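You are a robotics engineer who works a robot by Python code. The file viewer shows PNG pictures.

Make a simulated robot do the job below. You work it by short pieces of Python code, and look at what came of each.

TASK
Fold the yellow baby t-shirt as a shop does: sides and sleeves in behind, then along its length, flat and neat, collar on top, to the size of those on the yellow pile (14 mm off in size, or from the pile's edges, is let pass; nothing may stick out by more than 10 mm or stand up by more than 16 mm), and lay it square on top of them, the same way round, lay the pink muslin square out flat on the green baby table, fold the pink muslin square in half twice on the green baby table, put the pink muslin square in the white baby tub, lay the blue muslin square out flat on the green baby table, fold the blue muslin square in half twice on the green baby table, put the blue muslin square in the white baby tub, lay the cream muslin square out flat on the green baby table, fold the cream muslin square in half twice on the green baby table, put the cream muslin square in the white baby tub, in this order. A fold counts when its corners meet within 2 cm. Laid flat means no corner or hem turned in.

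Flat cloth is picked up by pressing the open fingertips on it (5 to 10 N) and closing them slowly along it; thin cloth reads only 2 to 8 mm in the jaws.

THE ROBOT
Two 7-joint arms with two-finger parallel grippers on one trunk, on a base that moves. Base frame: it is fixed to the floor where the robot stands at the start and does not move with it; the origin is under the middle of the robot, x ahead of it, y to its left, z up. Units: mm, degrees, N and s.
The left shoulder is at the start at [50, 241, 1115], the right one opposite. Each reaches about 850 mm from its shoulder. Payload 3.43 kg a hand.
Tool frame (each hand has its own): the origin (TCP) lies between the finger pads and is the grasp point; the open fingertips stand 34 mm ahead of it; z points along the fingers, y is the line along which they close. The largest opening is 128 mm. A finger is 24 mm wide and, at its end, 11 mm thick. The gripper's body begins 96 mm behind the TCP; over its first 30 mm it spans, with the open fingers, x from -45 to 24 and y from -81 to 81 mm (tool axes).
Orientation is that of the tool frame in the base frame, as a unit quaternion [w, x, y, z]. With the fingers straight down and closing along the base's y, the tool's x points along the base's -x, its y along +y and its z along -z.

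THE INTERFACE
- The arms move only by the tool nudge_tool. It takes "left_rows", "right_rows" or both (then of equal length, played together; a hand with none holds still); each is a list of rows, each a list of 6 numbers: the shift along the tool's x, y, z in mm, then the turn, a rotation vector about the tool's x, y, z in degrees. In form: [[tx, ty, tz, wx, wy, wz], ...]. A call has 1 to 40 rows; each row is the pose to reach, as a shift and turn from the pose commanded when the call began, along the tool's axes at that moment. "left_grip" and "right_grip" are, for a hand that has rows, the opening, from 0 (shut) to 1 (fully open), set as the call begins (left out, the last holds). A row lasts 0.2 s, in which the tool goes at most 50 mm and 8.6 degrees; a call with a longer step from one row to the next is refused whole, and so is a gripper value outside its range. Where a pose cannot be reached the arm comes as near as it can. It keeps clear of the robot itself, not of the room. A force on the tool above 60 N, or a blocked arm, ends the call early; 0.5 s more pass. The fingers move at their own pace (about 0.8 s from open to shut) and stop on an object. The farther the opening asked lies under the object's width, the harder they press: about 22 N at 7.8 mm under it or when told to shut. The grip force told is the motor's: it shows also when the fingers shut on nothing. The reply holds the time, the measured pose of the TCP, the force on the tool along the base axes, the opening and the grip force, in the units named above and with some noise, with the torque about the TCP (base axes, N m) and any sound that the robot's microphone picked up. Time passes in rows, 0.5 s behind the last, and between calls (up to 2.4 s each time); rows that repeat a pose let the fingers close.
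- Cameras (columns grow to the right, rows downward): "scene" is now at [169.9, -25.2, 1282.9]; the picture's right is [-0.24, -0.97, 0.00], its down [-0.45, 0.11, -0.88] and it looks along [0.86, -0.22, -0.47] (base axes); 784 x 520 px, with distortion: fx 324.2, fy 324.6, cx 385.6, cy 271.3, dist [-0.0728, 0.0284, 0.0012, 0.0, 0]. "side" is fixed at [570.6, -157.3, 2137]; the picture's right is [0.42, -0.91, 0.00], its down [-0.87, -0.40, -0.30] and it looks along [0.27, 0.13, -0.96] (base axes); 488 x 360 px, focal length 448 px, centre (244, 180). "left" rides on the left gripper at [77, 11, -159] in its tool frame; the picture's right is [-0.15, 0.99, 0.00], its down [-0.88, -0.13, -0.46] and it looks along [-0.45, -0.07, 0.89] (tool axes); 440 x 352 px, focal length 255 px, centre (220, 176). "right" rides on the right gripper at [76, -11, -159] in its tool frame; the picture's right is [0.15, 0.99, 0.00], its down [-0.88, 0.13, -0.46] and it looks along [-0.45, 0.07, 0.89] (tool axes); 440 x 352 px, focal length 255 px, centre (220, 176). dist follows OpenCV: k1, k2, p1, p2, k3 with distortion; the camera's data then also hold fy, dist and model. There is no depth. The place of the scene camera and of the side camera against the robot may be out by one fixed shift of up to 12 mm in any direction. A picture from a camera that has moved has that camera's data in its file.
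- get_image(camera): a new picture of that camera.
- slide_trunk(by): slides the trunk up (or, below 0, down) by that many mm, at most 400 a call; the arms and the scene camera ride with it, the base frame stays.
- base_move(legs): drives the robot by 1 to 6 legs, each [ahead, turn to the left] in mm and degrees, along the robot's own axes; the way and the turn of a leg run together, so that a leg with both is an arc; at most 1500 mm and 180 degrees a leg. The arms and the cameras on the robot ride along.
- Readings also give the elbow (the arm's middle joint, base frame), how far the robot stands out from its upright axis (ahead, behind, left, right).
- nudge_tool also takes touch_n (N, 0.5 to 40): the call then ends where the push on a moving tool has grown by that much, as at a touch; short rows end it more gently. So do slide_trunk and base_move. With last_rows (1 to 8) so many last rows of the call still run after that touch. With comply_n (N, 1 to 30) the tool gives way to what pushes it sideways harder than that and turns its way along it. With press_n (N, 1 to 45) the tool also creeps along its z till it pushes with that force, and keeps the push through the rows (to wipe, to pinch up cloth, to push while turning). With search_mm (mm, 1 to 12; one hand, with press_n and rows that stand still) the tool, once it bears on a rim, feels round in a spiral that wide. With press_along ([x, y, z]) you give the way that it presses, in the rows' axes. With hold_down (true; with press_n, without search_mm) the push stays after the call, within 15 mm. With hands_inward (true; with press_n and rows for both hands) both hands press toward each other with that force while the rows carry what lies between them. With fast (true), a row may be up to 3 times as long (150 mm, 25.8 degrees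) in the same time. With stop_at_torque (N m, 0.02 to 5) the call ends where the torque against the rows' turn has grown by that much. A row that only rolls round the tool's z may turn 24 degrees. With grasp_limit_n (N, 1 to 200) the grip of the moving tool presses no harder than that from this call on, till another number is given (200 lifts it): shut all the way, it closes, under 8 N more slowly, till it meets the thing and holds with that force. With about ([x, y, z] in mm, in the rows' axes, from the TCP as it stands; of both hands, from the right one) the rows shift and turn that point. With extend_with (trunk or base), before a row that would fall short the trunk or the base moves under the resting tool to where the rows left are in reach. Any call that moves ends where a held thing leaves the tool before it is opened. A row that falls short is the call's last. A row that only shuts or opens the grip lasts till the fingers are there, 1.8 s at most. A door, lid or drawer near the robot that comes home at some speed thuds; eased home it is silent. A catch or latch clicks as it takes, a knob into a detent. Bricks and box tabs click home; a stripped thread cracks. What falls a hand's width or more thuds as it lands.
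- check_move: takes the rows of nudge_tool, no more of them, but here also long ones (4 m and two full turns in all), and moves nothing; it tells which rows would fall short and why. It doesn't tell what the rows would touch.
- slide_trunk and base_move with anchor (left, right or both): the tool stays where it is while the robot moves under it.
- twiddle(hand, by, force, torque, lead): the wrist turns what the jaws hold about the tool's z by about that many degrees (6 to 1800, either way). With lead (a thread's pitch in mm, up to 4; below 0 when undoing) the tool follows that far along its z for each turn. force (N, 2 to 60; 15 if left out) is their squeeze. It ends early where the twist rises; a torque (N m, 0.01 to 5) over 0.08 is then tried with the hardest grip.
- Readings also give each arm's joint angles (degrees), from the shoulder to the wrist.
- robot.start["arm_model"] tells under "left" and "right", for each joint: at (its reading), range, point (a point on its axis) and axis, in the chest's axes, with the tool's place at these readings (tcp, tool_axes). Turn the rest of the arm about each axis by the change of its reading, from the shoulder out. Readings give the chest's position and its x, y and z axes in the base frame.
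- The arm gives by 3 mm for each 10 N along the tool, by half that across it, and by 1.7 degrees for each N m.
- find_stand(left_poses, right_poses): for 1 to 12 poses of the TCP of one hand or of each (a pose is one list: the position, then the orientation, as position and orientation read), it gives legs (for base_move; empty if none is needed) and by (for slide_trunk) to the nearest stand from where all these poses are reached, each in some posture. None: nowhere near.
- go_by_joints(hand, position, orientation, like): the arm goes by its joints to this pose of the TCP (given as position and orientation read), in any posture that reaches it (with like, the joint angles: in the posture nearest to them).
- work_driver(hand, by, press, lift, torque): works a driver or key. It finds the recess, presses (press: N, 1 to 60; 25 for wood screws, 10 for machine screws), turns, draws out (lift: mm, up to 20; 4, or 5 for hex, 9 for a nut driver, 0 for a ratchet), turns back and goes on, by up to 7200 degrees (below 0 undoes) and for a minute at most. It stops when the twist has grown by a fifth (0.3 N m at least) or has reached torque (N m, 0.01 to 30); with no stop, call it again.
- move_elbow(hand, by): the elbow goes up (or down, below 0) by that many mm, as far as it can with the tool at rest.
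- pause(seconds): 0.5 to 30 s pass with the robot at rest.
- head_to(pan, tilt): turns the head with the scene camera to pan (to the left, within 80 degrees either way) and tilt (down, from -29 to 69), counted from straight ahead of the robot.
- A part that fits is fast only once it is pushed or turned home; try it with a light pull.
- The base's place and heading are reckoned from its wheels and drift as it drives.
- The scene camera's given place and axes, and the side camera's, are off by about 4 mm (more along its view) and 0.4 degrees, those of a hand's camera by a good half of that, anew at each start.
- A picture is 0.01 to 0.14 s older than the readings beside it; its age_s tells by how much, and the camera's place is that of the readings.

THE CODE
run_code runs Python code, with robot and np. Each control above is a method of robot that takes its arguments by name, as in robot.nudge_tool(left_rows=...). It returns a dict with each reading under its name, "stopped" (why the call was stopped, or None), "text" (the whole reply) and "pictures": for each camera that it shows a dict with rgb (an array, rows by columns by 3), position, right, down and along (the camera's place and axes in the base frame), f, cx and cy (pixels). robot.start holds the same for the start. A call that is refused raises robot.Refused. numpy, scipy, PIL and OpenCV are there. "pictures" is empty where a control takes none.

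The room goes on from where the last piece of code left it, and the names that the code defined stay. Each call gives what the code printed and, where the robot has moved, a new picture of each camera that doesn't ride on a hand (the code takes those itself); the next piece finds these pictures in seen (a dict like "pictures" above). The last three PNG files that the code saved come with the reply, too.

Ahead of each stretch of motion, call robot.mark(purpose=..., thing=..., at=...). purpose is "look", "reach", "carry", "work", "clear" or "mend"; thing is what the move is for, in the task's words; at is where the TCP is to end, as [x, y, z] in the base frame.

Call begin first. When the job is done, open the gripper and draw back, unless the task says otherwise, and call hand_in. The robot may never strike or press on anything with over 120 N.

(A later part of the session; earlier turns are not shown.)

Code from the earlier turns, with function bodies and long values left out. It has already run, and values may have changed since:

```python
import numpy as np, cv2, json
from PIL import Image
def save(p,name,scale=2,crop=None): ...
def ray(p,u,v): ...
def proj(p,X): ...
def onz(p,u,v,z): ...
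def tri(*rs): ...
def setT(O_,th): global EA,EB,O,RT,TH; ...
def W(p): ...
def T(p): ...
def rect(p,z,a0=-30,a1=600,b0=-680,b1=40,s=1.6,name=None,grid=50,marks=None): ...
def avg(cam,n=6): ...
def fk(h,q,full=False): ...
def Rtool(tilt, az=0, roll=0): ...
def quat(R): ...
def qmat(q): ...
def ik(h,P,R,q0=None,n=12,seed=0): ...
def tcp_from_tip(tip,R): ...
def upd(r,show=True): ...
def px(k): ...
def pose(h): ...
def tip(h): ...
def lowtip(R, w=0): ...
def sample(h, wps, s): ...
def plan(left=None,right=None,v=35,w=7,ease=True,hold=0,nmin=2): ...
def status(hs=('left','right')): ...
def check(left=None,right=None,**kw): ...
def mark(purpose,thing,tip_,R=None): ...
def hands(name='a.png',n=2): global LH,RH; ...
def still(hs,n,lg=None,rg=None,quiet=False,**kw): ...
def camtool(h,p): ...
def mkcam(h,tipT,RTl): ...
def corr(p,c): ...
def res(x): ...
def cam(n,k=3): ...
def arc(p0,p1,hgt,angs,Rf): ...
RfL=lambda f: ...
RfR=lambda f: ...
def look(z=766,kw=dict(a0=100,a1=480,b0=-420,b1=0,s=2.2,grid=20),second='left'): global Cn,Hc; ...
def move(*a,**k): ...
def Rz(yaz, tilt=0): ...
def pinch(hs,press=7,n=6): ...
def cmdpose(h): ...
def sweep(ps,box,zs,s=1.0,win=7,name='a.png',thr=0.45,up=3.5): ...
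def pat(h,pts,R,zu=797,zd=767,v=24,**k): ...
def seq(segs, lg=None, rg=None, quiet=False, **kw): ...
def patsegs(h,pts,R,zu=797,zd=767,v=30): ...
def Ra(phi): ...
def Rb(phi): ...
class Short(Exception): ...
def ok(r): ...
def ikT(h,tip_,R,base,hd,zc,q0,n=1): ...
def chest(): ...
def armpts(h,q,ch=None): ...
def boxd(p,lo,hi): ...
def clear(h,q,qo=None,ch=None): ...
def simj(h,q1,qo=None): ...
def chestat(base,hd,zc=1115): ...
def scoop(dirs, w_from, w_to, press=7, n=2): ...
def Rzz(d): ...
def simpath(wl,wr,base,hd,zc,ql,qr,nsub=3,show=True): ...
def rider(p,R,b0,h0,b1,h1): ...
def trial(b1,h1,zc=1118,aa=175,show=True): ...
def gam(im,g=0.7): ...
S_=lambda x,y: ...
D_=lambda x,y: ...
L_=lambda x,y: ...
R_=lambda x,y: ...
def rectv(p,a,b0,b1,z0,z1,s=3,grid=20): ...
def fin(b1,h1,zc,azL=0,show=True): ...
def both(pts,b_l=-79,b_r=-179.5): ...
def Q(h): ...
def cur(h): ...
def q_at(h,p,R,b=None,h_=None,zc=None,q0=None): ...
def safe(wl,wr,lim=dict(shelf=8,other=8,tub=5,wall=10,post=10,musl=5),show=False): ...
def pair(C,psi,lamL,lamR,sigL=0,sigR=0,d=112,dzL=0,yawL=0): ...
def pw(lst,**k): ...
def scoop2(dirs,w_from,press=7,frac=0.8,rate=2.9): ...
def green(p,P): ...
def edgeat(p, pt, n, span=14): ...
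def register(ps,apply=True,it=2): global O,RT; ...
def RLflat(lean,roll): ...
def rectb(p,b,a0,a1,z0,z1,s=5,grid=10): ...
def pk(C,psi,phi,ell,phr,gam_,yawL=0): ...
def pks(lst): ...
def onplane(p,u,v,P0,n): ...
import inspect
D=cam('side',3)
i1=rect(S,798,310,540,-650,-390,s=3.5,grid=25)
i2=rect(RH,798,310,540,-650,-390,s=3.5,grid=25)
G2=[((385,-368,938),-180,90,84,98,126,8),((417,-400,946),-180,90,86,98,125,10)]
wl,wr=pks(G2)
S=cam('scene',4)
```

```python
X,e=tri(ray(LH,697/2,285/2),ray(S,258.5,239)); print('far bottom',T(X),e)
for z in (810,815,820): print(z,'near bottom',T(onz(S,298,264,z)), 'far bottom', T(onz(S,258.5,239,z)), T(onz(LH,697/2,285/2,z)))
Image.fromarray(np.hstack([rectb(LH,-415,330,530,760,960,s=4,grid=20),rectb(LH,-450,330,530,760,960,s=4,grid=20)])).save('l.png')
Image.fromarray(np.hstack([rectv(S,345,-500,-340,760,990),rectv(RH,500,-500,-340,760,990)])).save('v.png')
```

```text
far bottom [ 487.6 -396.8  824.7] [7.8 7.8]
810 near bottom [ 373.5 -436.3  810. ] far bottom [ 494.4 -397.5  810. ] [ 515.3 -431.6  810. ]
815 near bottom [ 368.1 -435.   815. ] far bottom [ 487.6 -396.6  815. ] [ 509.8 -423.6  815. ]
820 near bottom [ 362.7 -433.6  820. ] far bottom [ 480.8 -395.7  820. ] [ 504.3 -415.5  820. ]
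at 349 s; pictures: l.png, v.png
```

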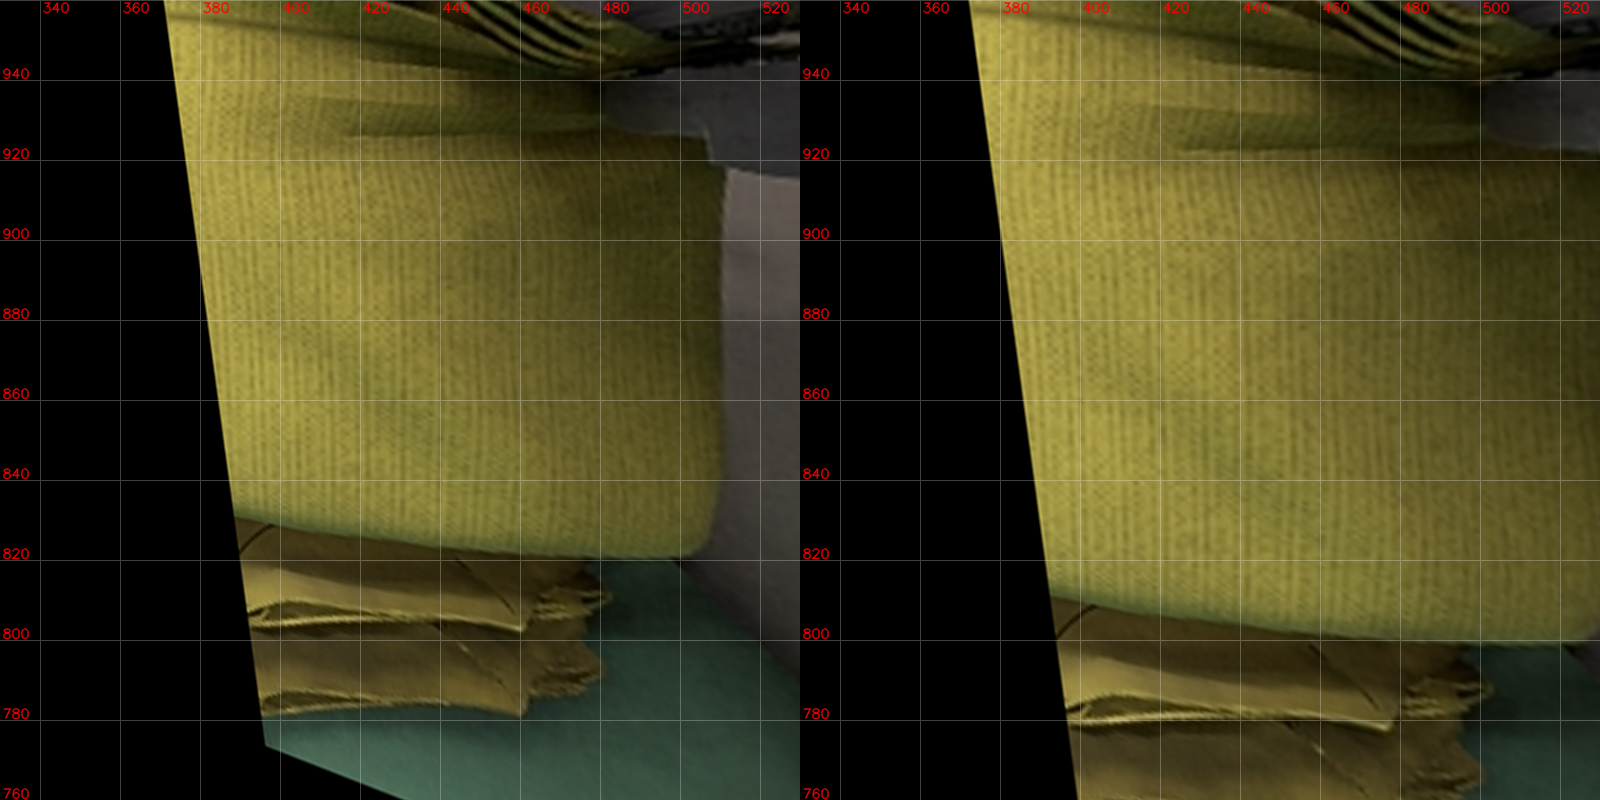

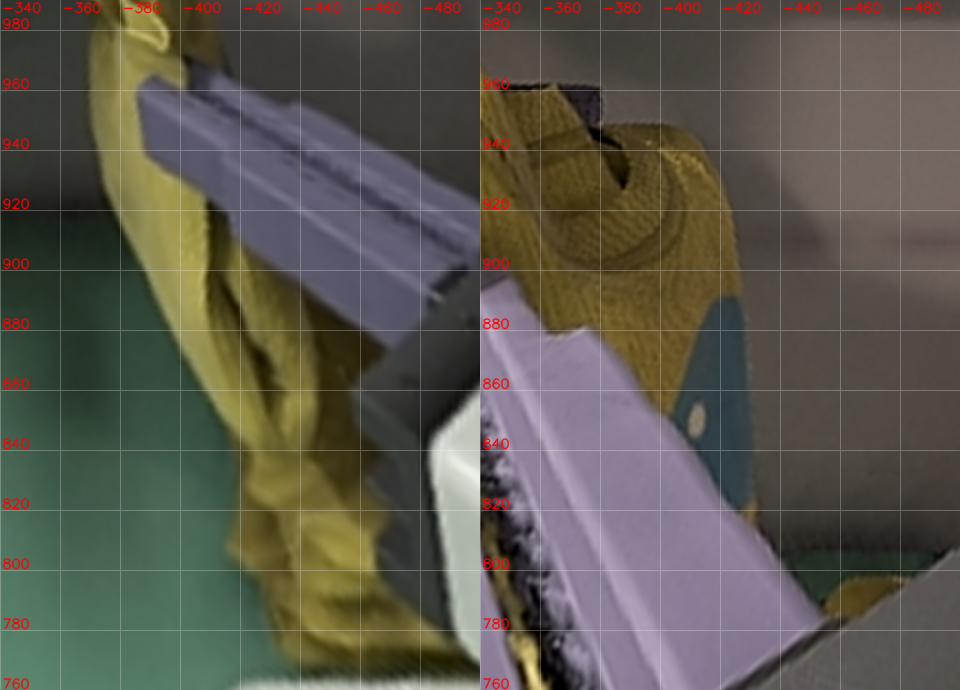

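```python
G3=[((418,-500,944),-182,90,86,98,124,11),((419,-585,941),-184,90,85,98,122,12),((419,-597,928),-184,92,84,100,122,12),((419,-575,914),-183,110,80,114,124,10),((419,-528,885),-181,138,73,140,128,6),((420,-497,846),-180,162,66,160,132,3),((420,-487,824),-180,174,62,172,134,1)]
wl,wr=pks(G3)
safe(wl,wr,show=True); check(wl,wr,v=22,w=6)
```

```text
0 0.0 e 0.0 0.0 [  29   36   -5   75  -71   53 -159] [ 59  15 -71  79 -64  13 -64] [24, 46, 80, 95, 57, 79, 135, 95]
0 1.0 e 0.0 0.0 [  40   23   -9   65  -82   51 -159] [ 55  19 -60  73 -56  25 -76] [25, 47, 78, 98, 53, 153, 112, 95]
1 1.0 e 0.0 0.0 [  52   15  -18   48  -81   47 -165] [ 55  21 -53  65 -53  32 -83] [25, 47, 74, 123, 49, 219, 88, 96]
2 1.0 e 0.0 0.0 [  54   13  -18   43  -80   46 -168] [ 54  20 -52  61 -53  34 -86] [35, 57, 66, 112, 49, 229, 77, 96]
3 1.0 e 0.0 0.0 [  53   17  -22   46  -81   48 -164] [ 59  22 -59  65 -63  32 -83] [38, 60, 66, 107, 46, 210, 72, 94]
4 1.0 e 0.0 0.0 [  51   24  -26   51  -81   52 -159] [ 71  21 -77  73 -90  29 -65] [35, 57, 61, 96, 42, 174, 68, 91]
5 1.0 e 0.0 0.0 [  53   28  -31   49  -81   56 -159] [  76   15  -87   75 -115   36  -49] [39, 61, 44, 66, 36, 154, 31, 91]
6 1.0 e 0.0 0.0 [  55   28  -35   44  -80   58 -161] [  78   10  -93   75 -126   42  -41] [36, 59, 35, 46, 31, 149, 11, 90]
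{'shelf': 24.0, 'musl': 46.0, 'tub': 35.0, 'table': 46.0, 'wall': 31.0, 'post': 79.0, 'pile': 11.0, 'other': 90.0}
24 rows: every row is in reach
at 349 s; pictures: scene, side
```

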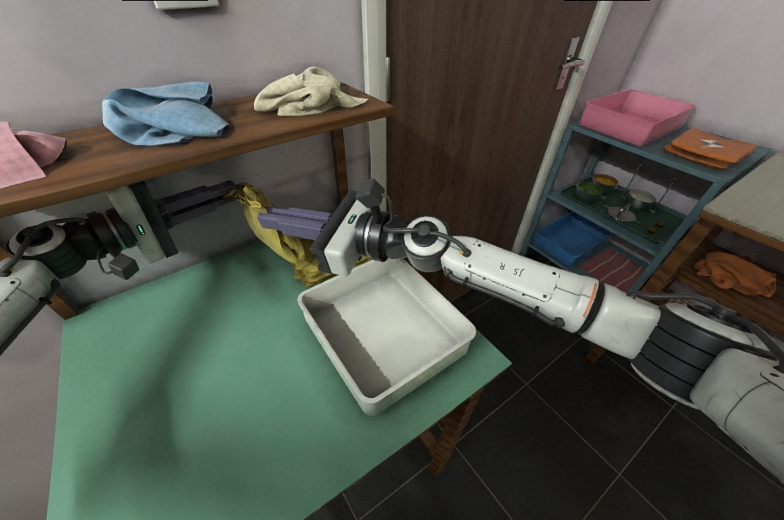

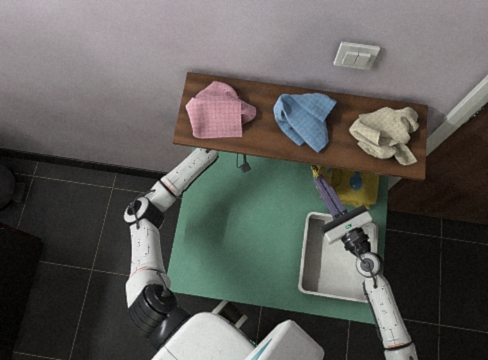

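```python
r=move(wl[:3],wr[:3],v=26,w=6)
print(clear('left',Q('left')),clear('right',Q('right')),chest()[0])
hands('h.png'); S=cam('scene',4); save(S,'s.png',5,(220,150,440,320))
Image.fromarray(np.hstack([rectb(LH,-600,330,530,760,960,s=4,grid=20),rectv(S,345,-680,-480,760,960,s=4,grid=20)])).save('l.png')
```

```text
["left joints allow a turn about the tool's z of: [0.0, -360.0]", "right joints allow a turn about the tool's z of: [320.0, -90.0]"]
left tip [ 476.8 -588.8  927.1] z [0.14, -0.99, -0.1] w 6.4 gf 12.4 F [-1.7  0.4 -0.1] q [56.0, 18.0, -34.0, 43.0, -63.0, 41.0, -171.0] el [ 208. -131.  964.]
right tip [ 361.4 -593.3  927.7] z [0.88, 0.46, -0.1] w 3.6 gf 22.5 F [ 0.4 -1.8  1. ] q [55.0, 21.0, -54.0, 62.0, -51.0, 33.0, -87.0] el [-175. -675.  957.]
{'shelf': 36.0, 'musl': 58.0, 'tub': 109.0, 'table': 111.0, 'wall': 49.0, 'post': 222.0, 'pile': 76.0, 'other': 96.0} {'shelf': 106.0, 'musl': 128.0, 'tub': 66.0, 'table': 128.0, 'wall': 184.0, 'post': 558.0, 'pile': 116.0, 'other': 96.0} [-229.9 -227.  1115.6]
at 352 s; pictures: scene, side, h.png, s.png, l.png
```

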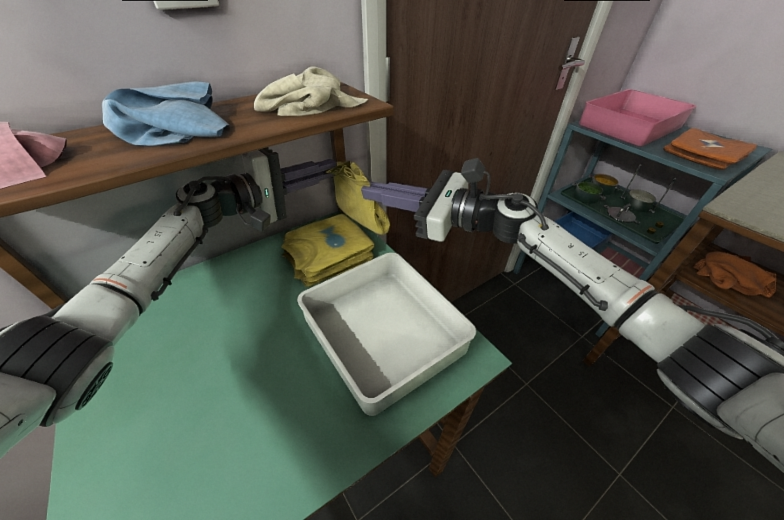

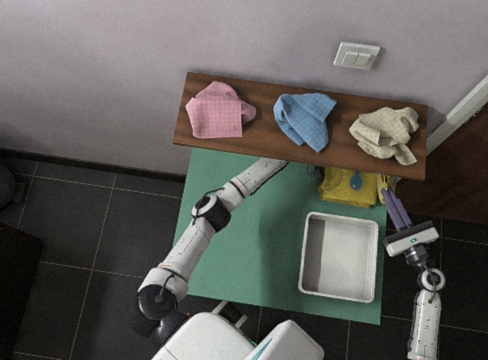

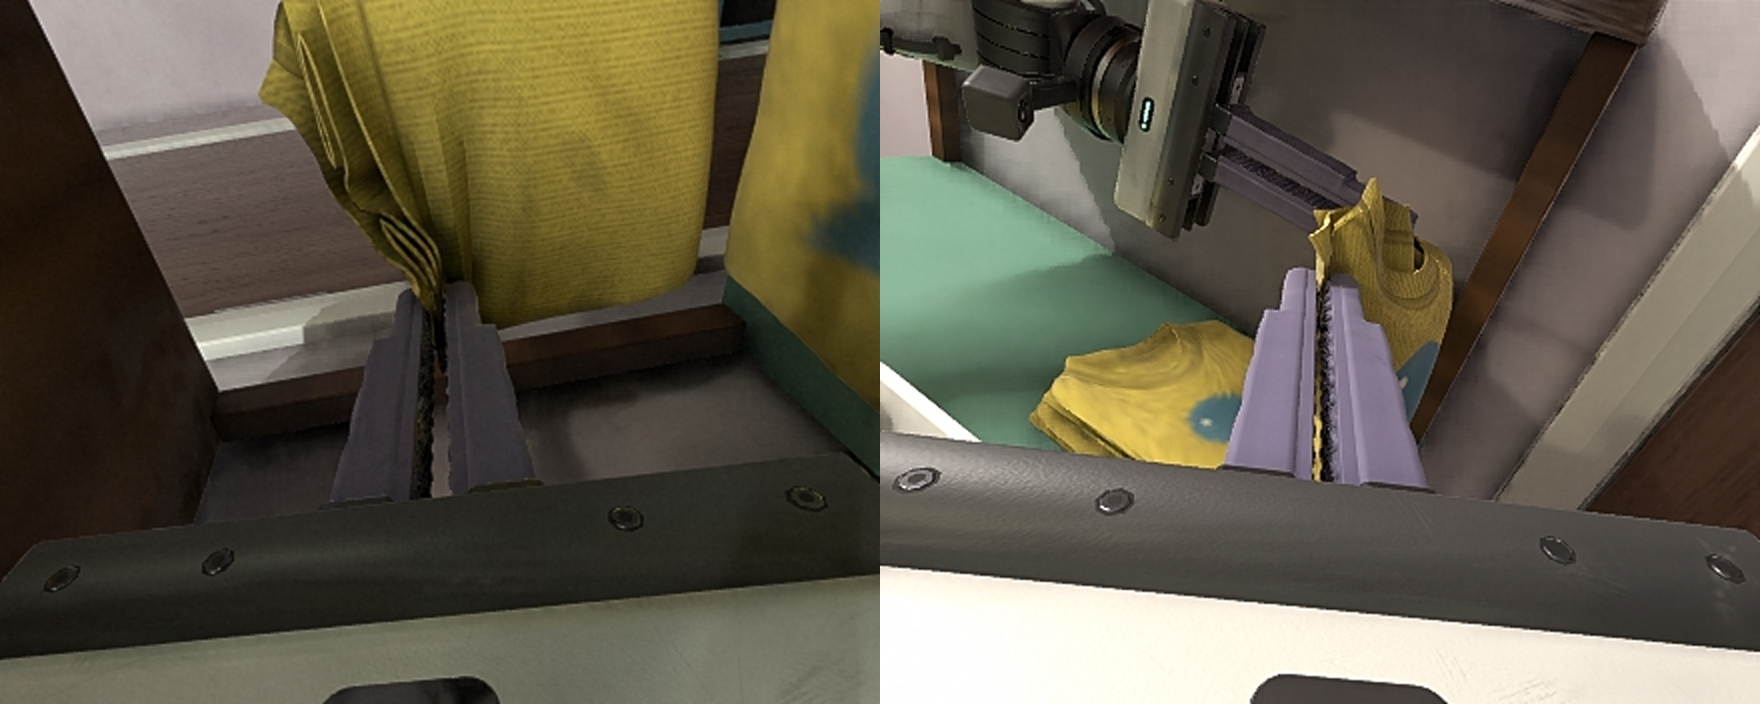

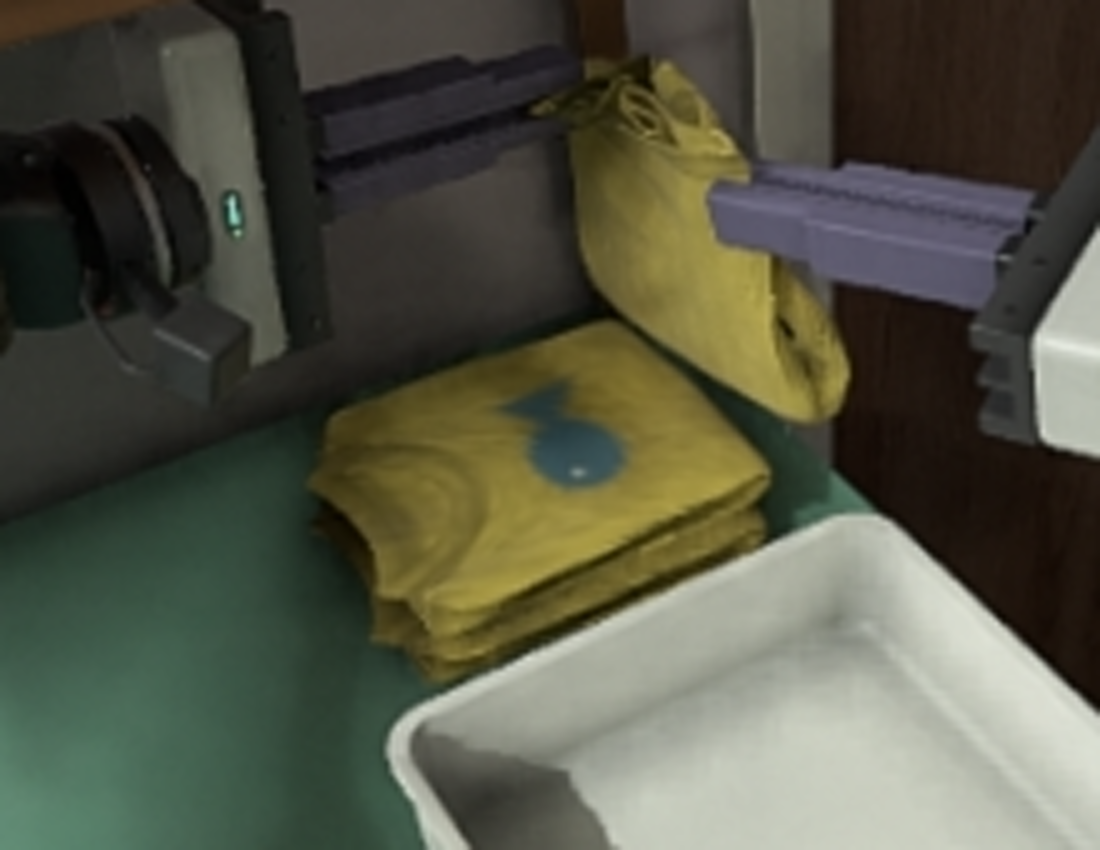

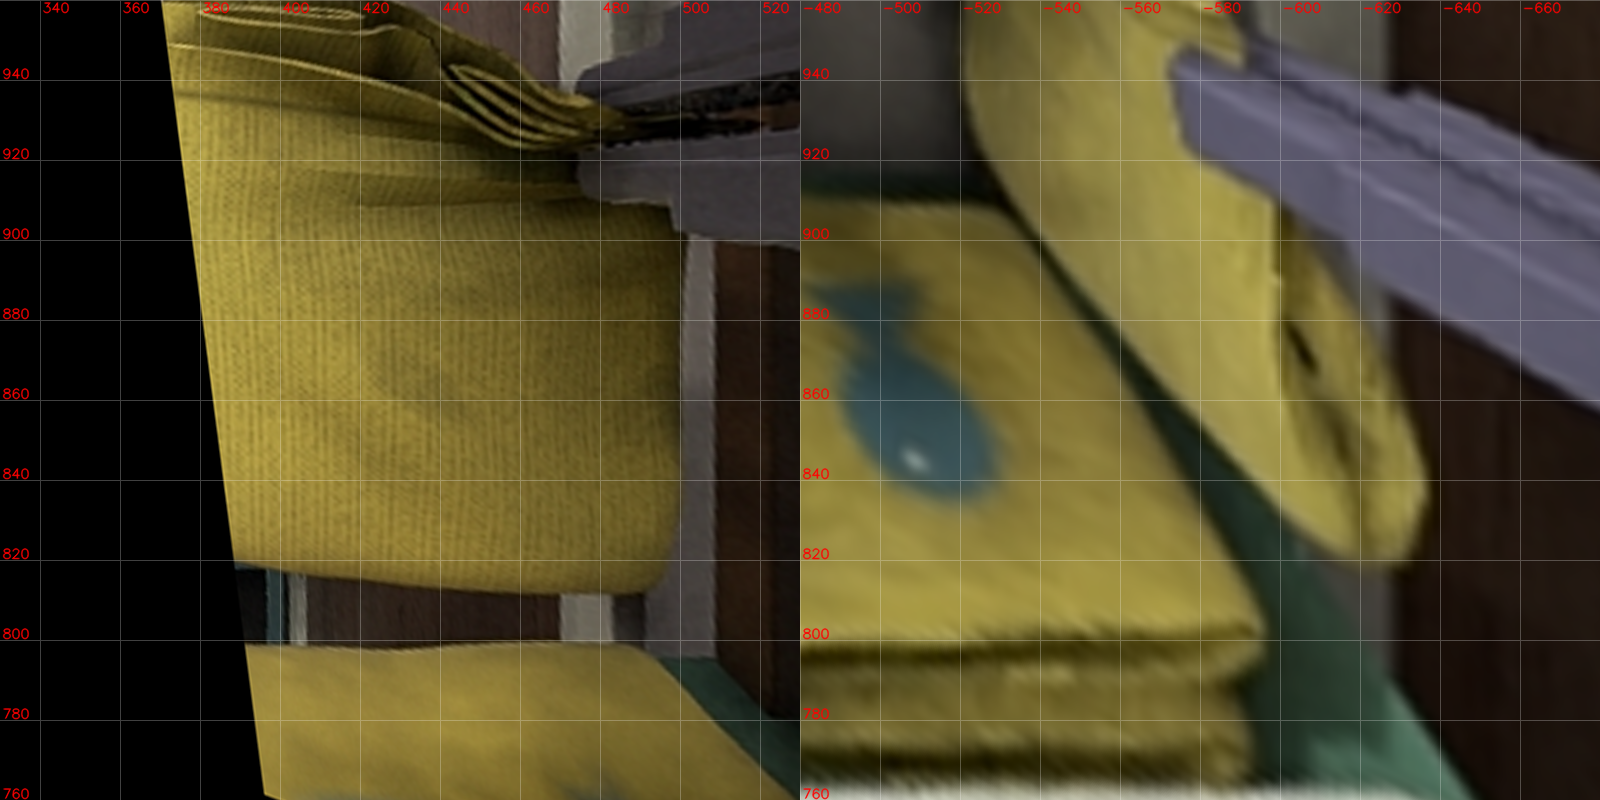

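```python
G4=[((419,-592,912),-184,96,83,103,122,12),((419,-570,900),-183,114,79,117,124,10),((419,-529,877),-181,140,72,142,128,6),((420,-498,843),-180,163,66,161,132,3),((420,-486,822),-180,174,62,172,134,1)]
wl,wr=pks(G4)
safe(wl,wr)
r=move(wl,wr,v=16,w=5)
print(clear('left',Q('left')),clear('right',Q('right')),chest()[0])
hands('h.png'); S=cam('scene',4); save(S,'s.png',6,(230,170,430,320))
```

```text
{'shelf': 36.0, 'musl': 58.0, 'tub': 33.0, 'table': 44.0, 'wall': 31.0, 'post': 148.0, 'pile': 9.0, 'other': 90.0}
["left joints allow a turn about the tool's z of: [10.0, -350.0]", "right joints allow a turn about the tool's z of: [260.0, -200.0]"]
left tip [ 477.3 -482.2  827.2] z [0.01, -0.88, -0.47] w 6.4 gf 11.9 F [1.1 0.7 0.6] q [58.0, 30.0, -45.0, 43.0, -71.0, 55.0, -162.0] el [227. -75. 982.]
right tip [ 362.7 -486.4  821.7] z [0.72, 0.09, -0.69] w 3.6 gf 22.3 F [-0.2 -2.2  0.1] q [86.0, 8.0, -104.0, 75.0, -122.0, 36.0, -35.0] el [ -86. -650. 1088.]
{'shelf': 29.0, 'musl': 54.0, 'tub': 134.0, 'table': 48.0, 'wall': 30.0, 'post': 146.0, 'pile': 13.0, 'other': 90.0} {'shelf': 87.0, 'musl': 120.0, 'tub': 33.0, 'table': 44.0, 'wall': 178.0, 'post': 456.0, 'pile': 9.0, 'other': 90.0} [-229.9 -226.8 1116.2]
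at 356 s; pictures: scene, side, h.png, s.png
```

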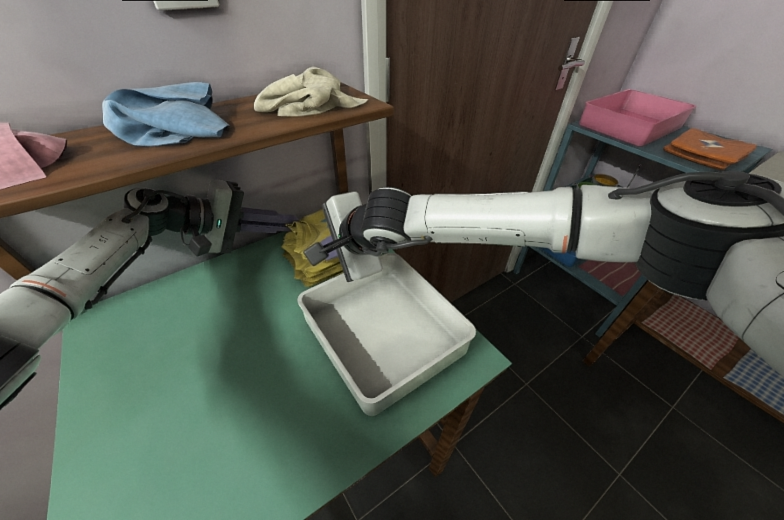

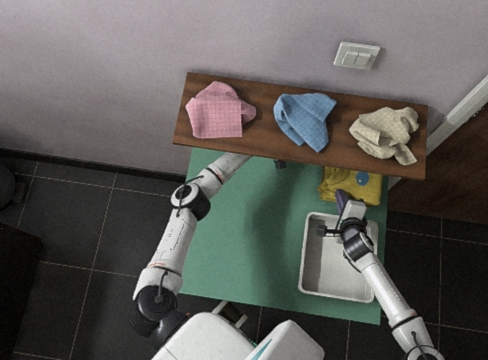

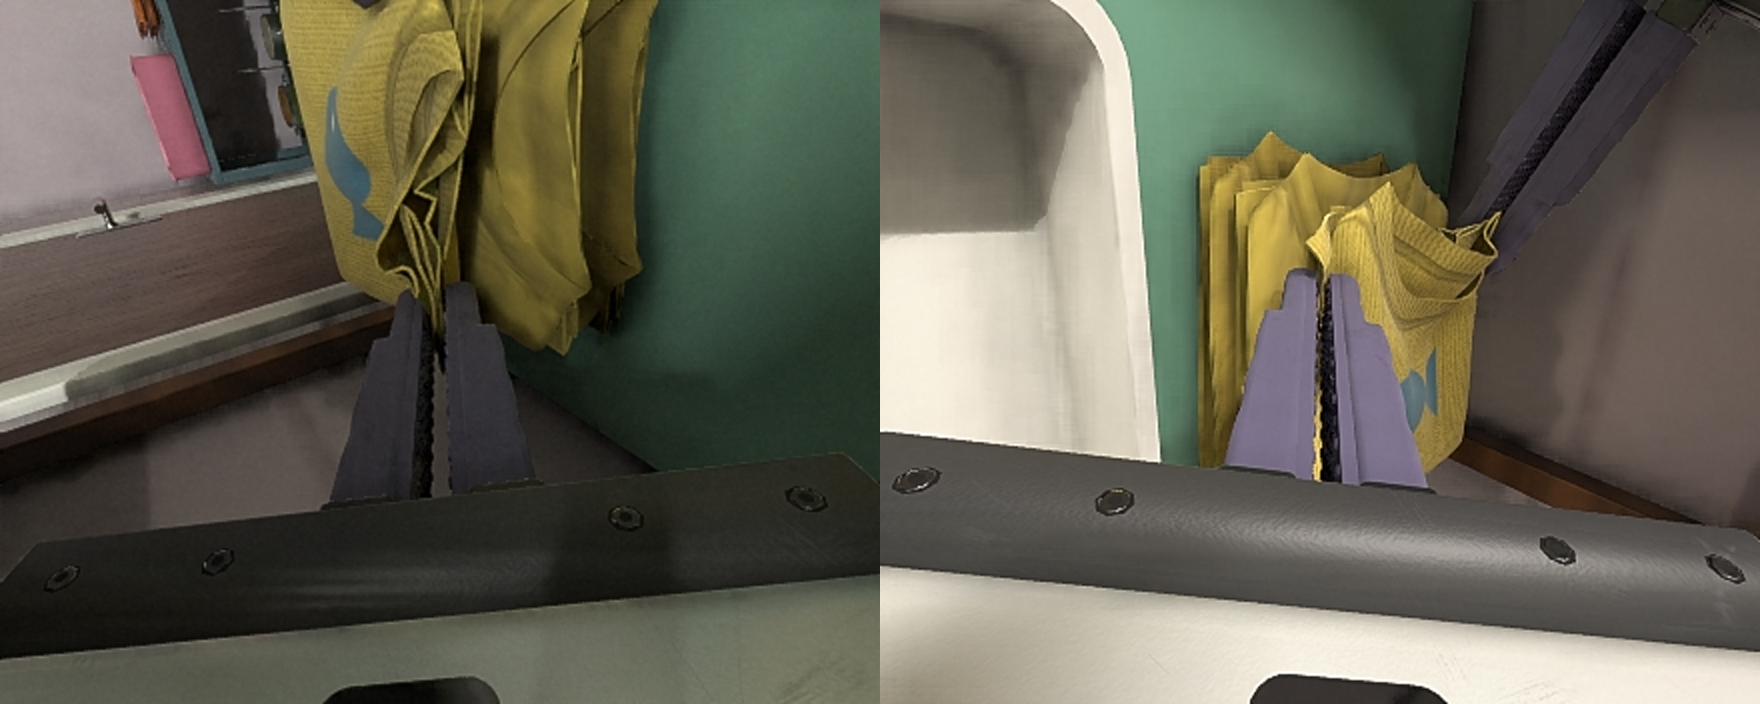

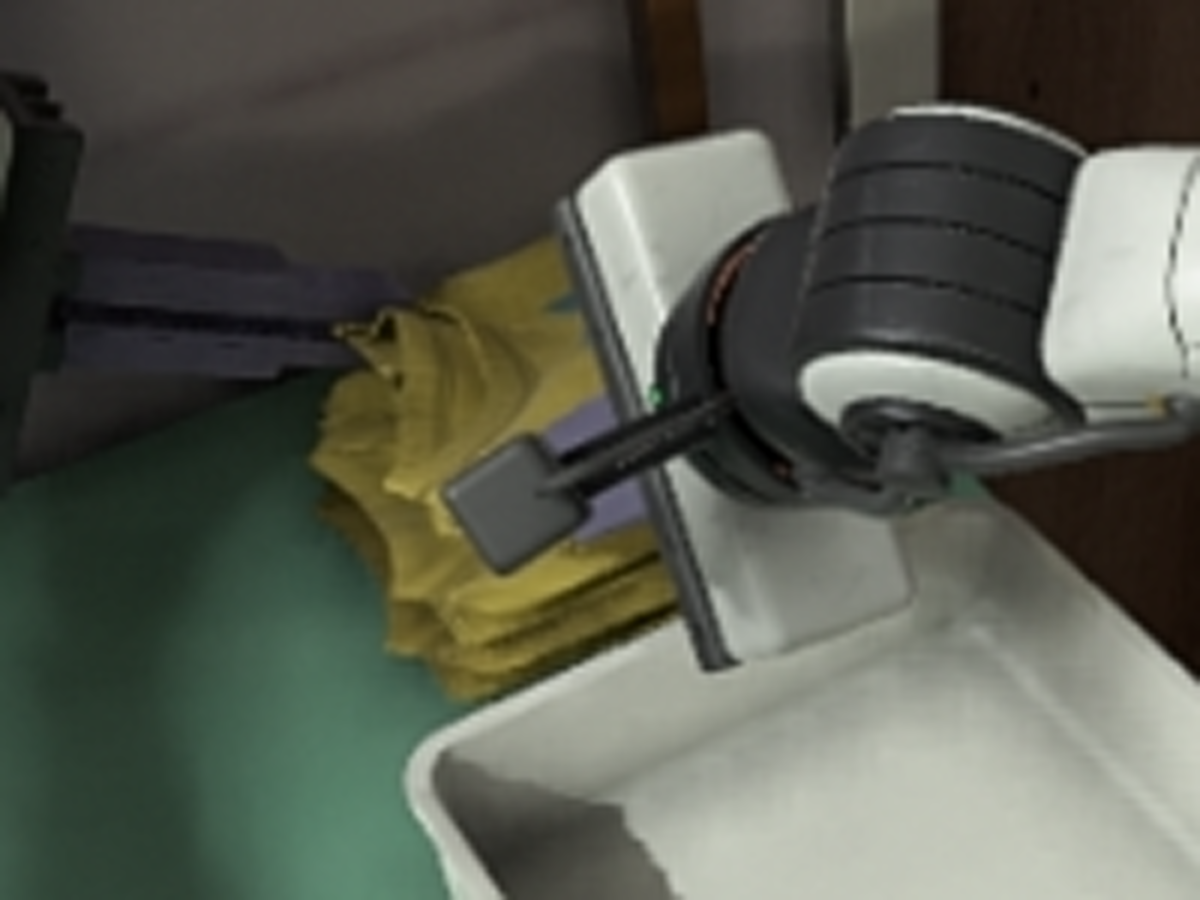

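```python
D2=cam('side',4)
print('held near collar', *[ (T(x).round(1) if i==0 else x) for i,x in enumerate(tri(ray(RH,255,91.5),ray(LH,228,15),ray(S,294.5,251.3)))])
print('pile near collar', *[ (T(x).round(1) if i==0 else x) for i,x in enumerate(tri(ray(RH,213,76),ray(S,295.3,269.7)))])
print('pile far collar', *[ (T(x).round(1) if i==0 else x) for i,x in enumerate(tri(ray(RH,267,81),ray(LH,295,144),ray(S,281.7,247)))])
print('held far collar', *[ (T(x).round(1) if i==0 else x) for i,x in enumerate(tri(ray(RH,(1502-880)/2,106),ray(S,230+332/6,170+328/6)))])
Image.fromarray(np.hstack([rect(D,798,310,480,-650,-390,s=3.5,grid=25),rect(D2,815,310,480,-650,-390,s=3.5,grid=25)])).save('d.png')
Image.fromarray(np.hstack([rect(LH,818,310,540,-650,-390,s=3.5,grid=25),rect(RH,818,310,540,-650,-390,s=3.5,grid=25)])).save('p.png')
```

```text
held near collar [ 388.4 -438.9  831.9] [1.6 1.3 0.9]
pile near collar [ 378.1 -429.2  796. ] [0.8 0.8]
pile far collar [ 467.3 -433.2  790.8] [1.5 1.2 2. ]
held far collar [ 449.1 -450.5  853.8] [0.2 0.2]
at 356 s; pictures: d.png, p.png
```

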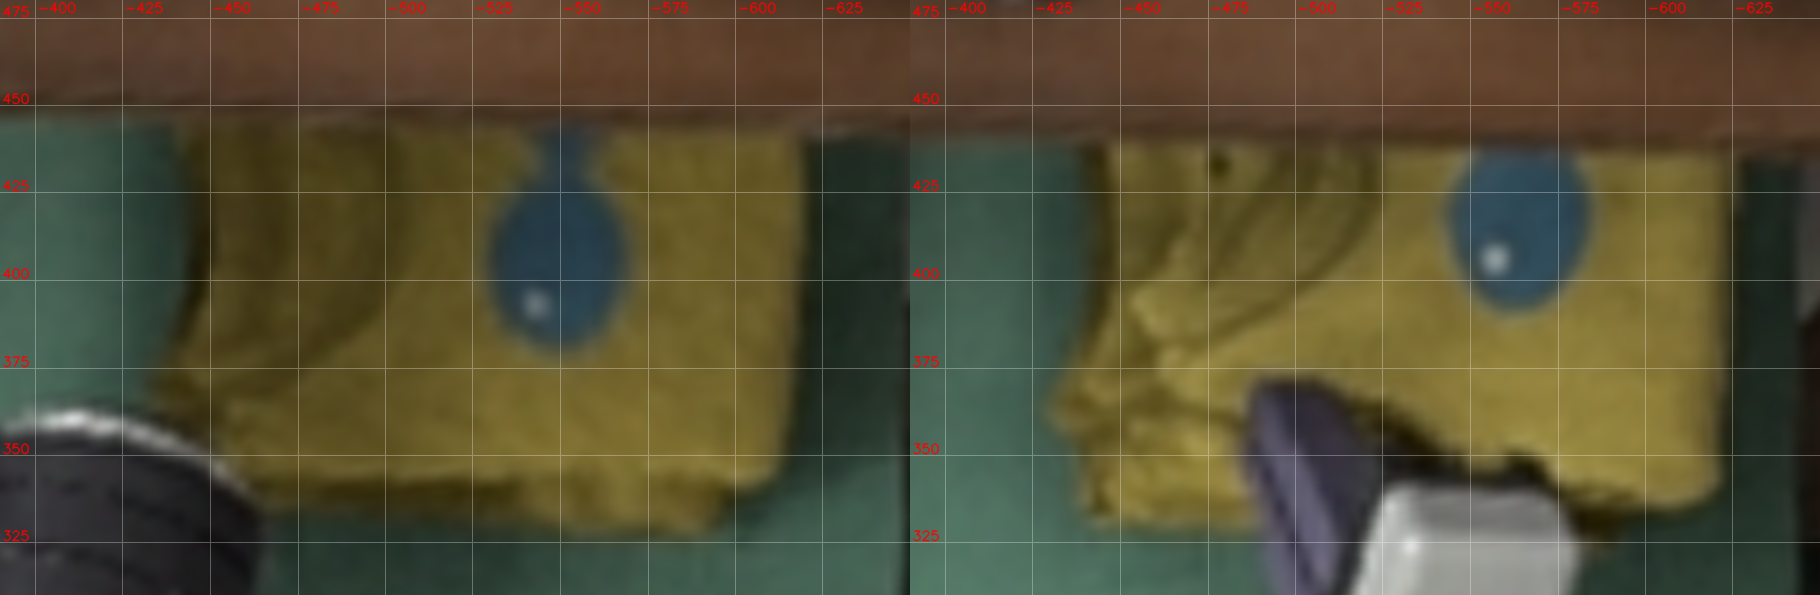

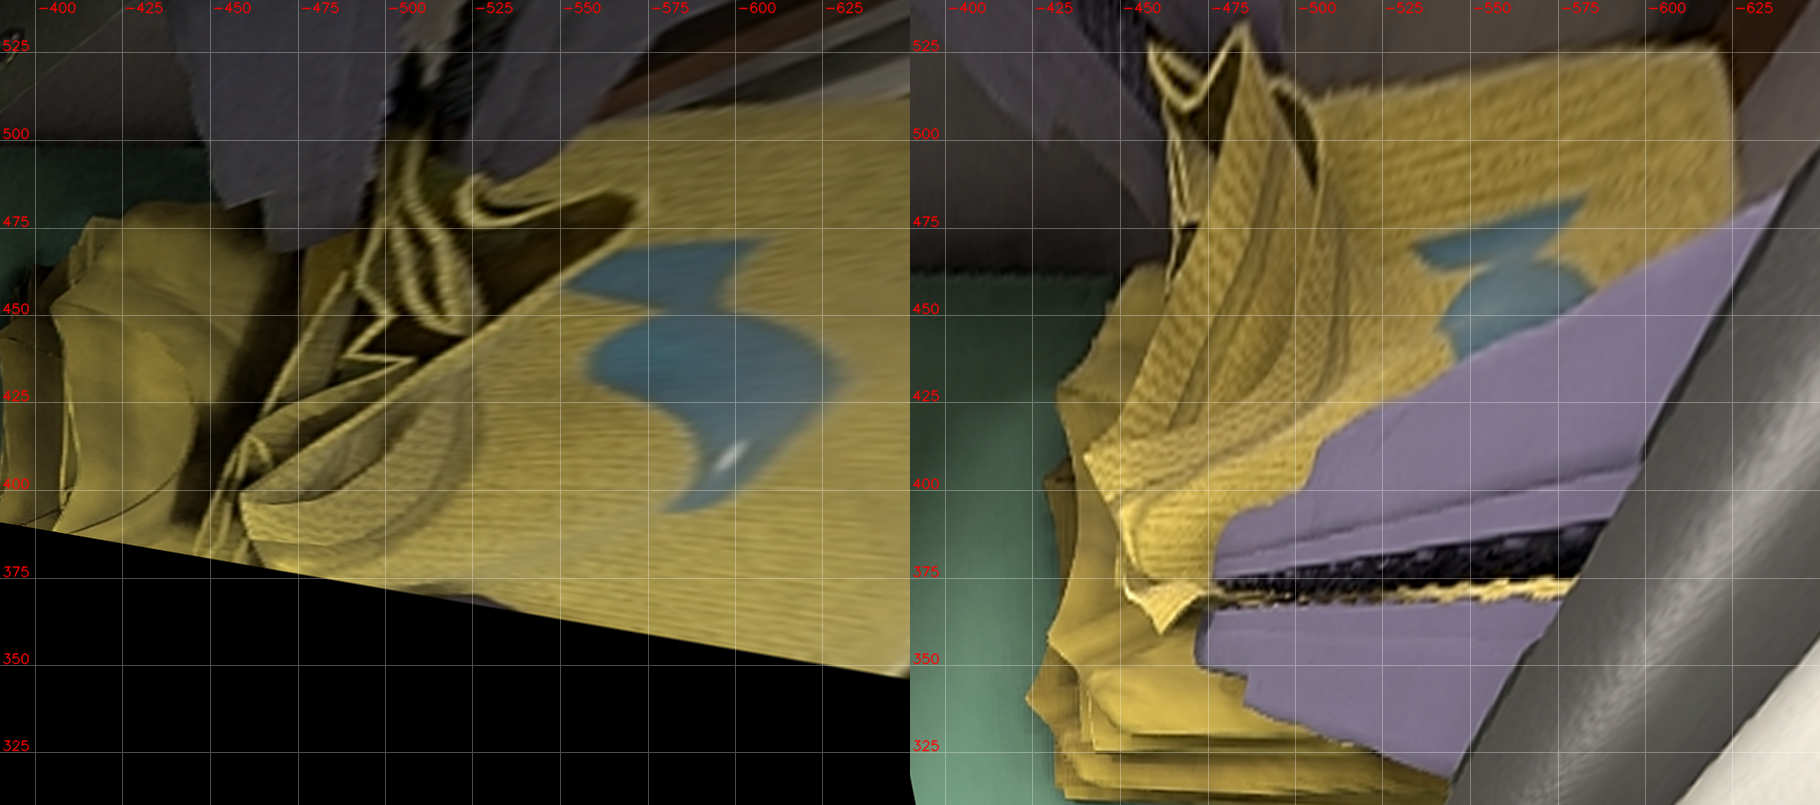

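```python
def tr(*a):
    X,e=tri(*a); return T(X).round(1),e
print('far fold corner',tr(ray(LH,171,138),ray(RH,(1465-880)/2,437/2)))
print('eye',tr(ray(LH,333/2,125/2),ray(D2,*proj(D2,W(np.array([[406,-557,815.]])))[0])))
print('tail far-left',tr(ray(LH,353/2,236/2),ray(RH,(1434-880)/2,348/2)))
print('tail far-right',tr(ray(LH,378/2,240/2),ray(RH,(1434-880)/2,348/2)))
print('tail far-right',tr(ray(LH,353/2,236/2),ray(RH,(1437-880)/2,415/2)))
save(LH,'l.png',4,(100,0,360,220)); save(RH,'r.png',4,(130,30,380,260))
```

```text
far fold corner (array([ 491.1, -594.3,  834.8]), array([0.8, 0.8]))
eye (array([ 405. , -554. ,  830.6]), array([4.2, 4.2]))
tail far-left (array([ 449.9, -525.1,  836.3]), array([7.1, 7.1]))
tail far-right (array([ 457. , -528.3,  827.8]), array([3.1, 3.1]))
tail far-right (array([ 464. , -571.5,  828.7]), array([0.3, 0.3]))
at 356 s; pictures: l.png, r.png
```

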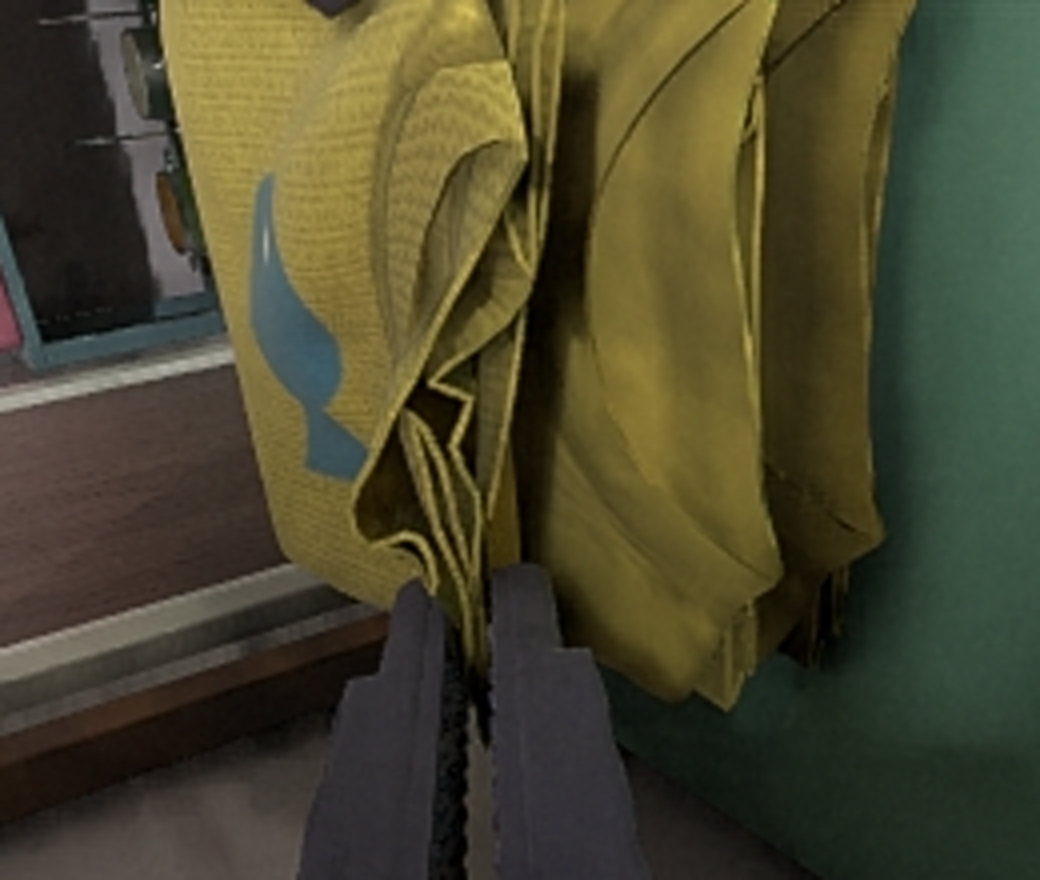

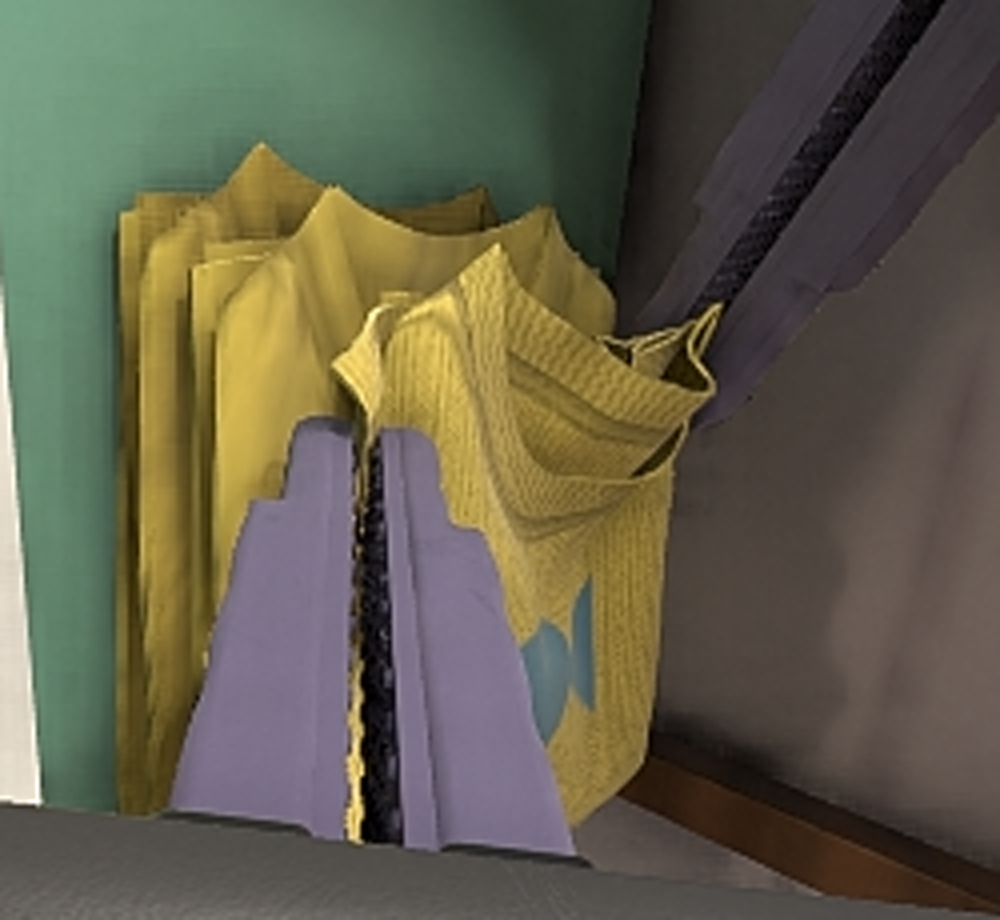

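```python
L,R_=pk((419,-477,809),-180,180,61,178,135)
L=(L[0]+np.array([0,0,-3.]),L[1]); print(L[0],R_[0])
safe([L],[R_])
r=move([L],[R_],v=8,w=3)
hands('h.png'); D2=cam('side',4)
Image.fromarray(np.hstack([rect(D,798,310,480,-650,-390,s=3.5,grid=25),rect(D2,822,310,480,-650,-390,s=3.5,grid=25)])).save('d.png')
```

```text
[ 476.5 -472.8  811.8] [ 361.5 -477.   809. ]
{'shelf': 36.0, 'musl': 59.0, 'tub': 26.0, 'table': 32.0, 'wall': 29.0, 'post': 142.0, 'pile': 0.0, 'other': 89.0}
["left joints allow a turn about the tool's z of: [0.0, -350.0]", "right joints allow a turn about the tool's z of: [250.0, -180.0]"]
left tip [ 476.6 -473.1  812.7] z [0.0, -0.87, -0.49] w 6.4 gf 12.5 F [-1.  -0.8  2.7] q [57.0, 30.0, -44.0, 42.0, -71.0, 56.0, -164.0] el [226. -73. 978.]
right tip [ 361.2 -477.3  809.6] z [0.71, 0.02, -0.7] w 3.6 gf 21.8 F [-0.3 -1.9  0.4] q [86.0, 5.0, -107.0, 75.0, -128.0, 39.0, -30.0] el [ -74. -634. 1090.]
at 357 s; pictures: scene, side, h.png, d.png
```

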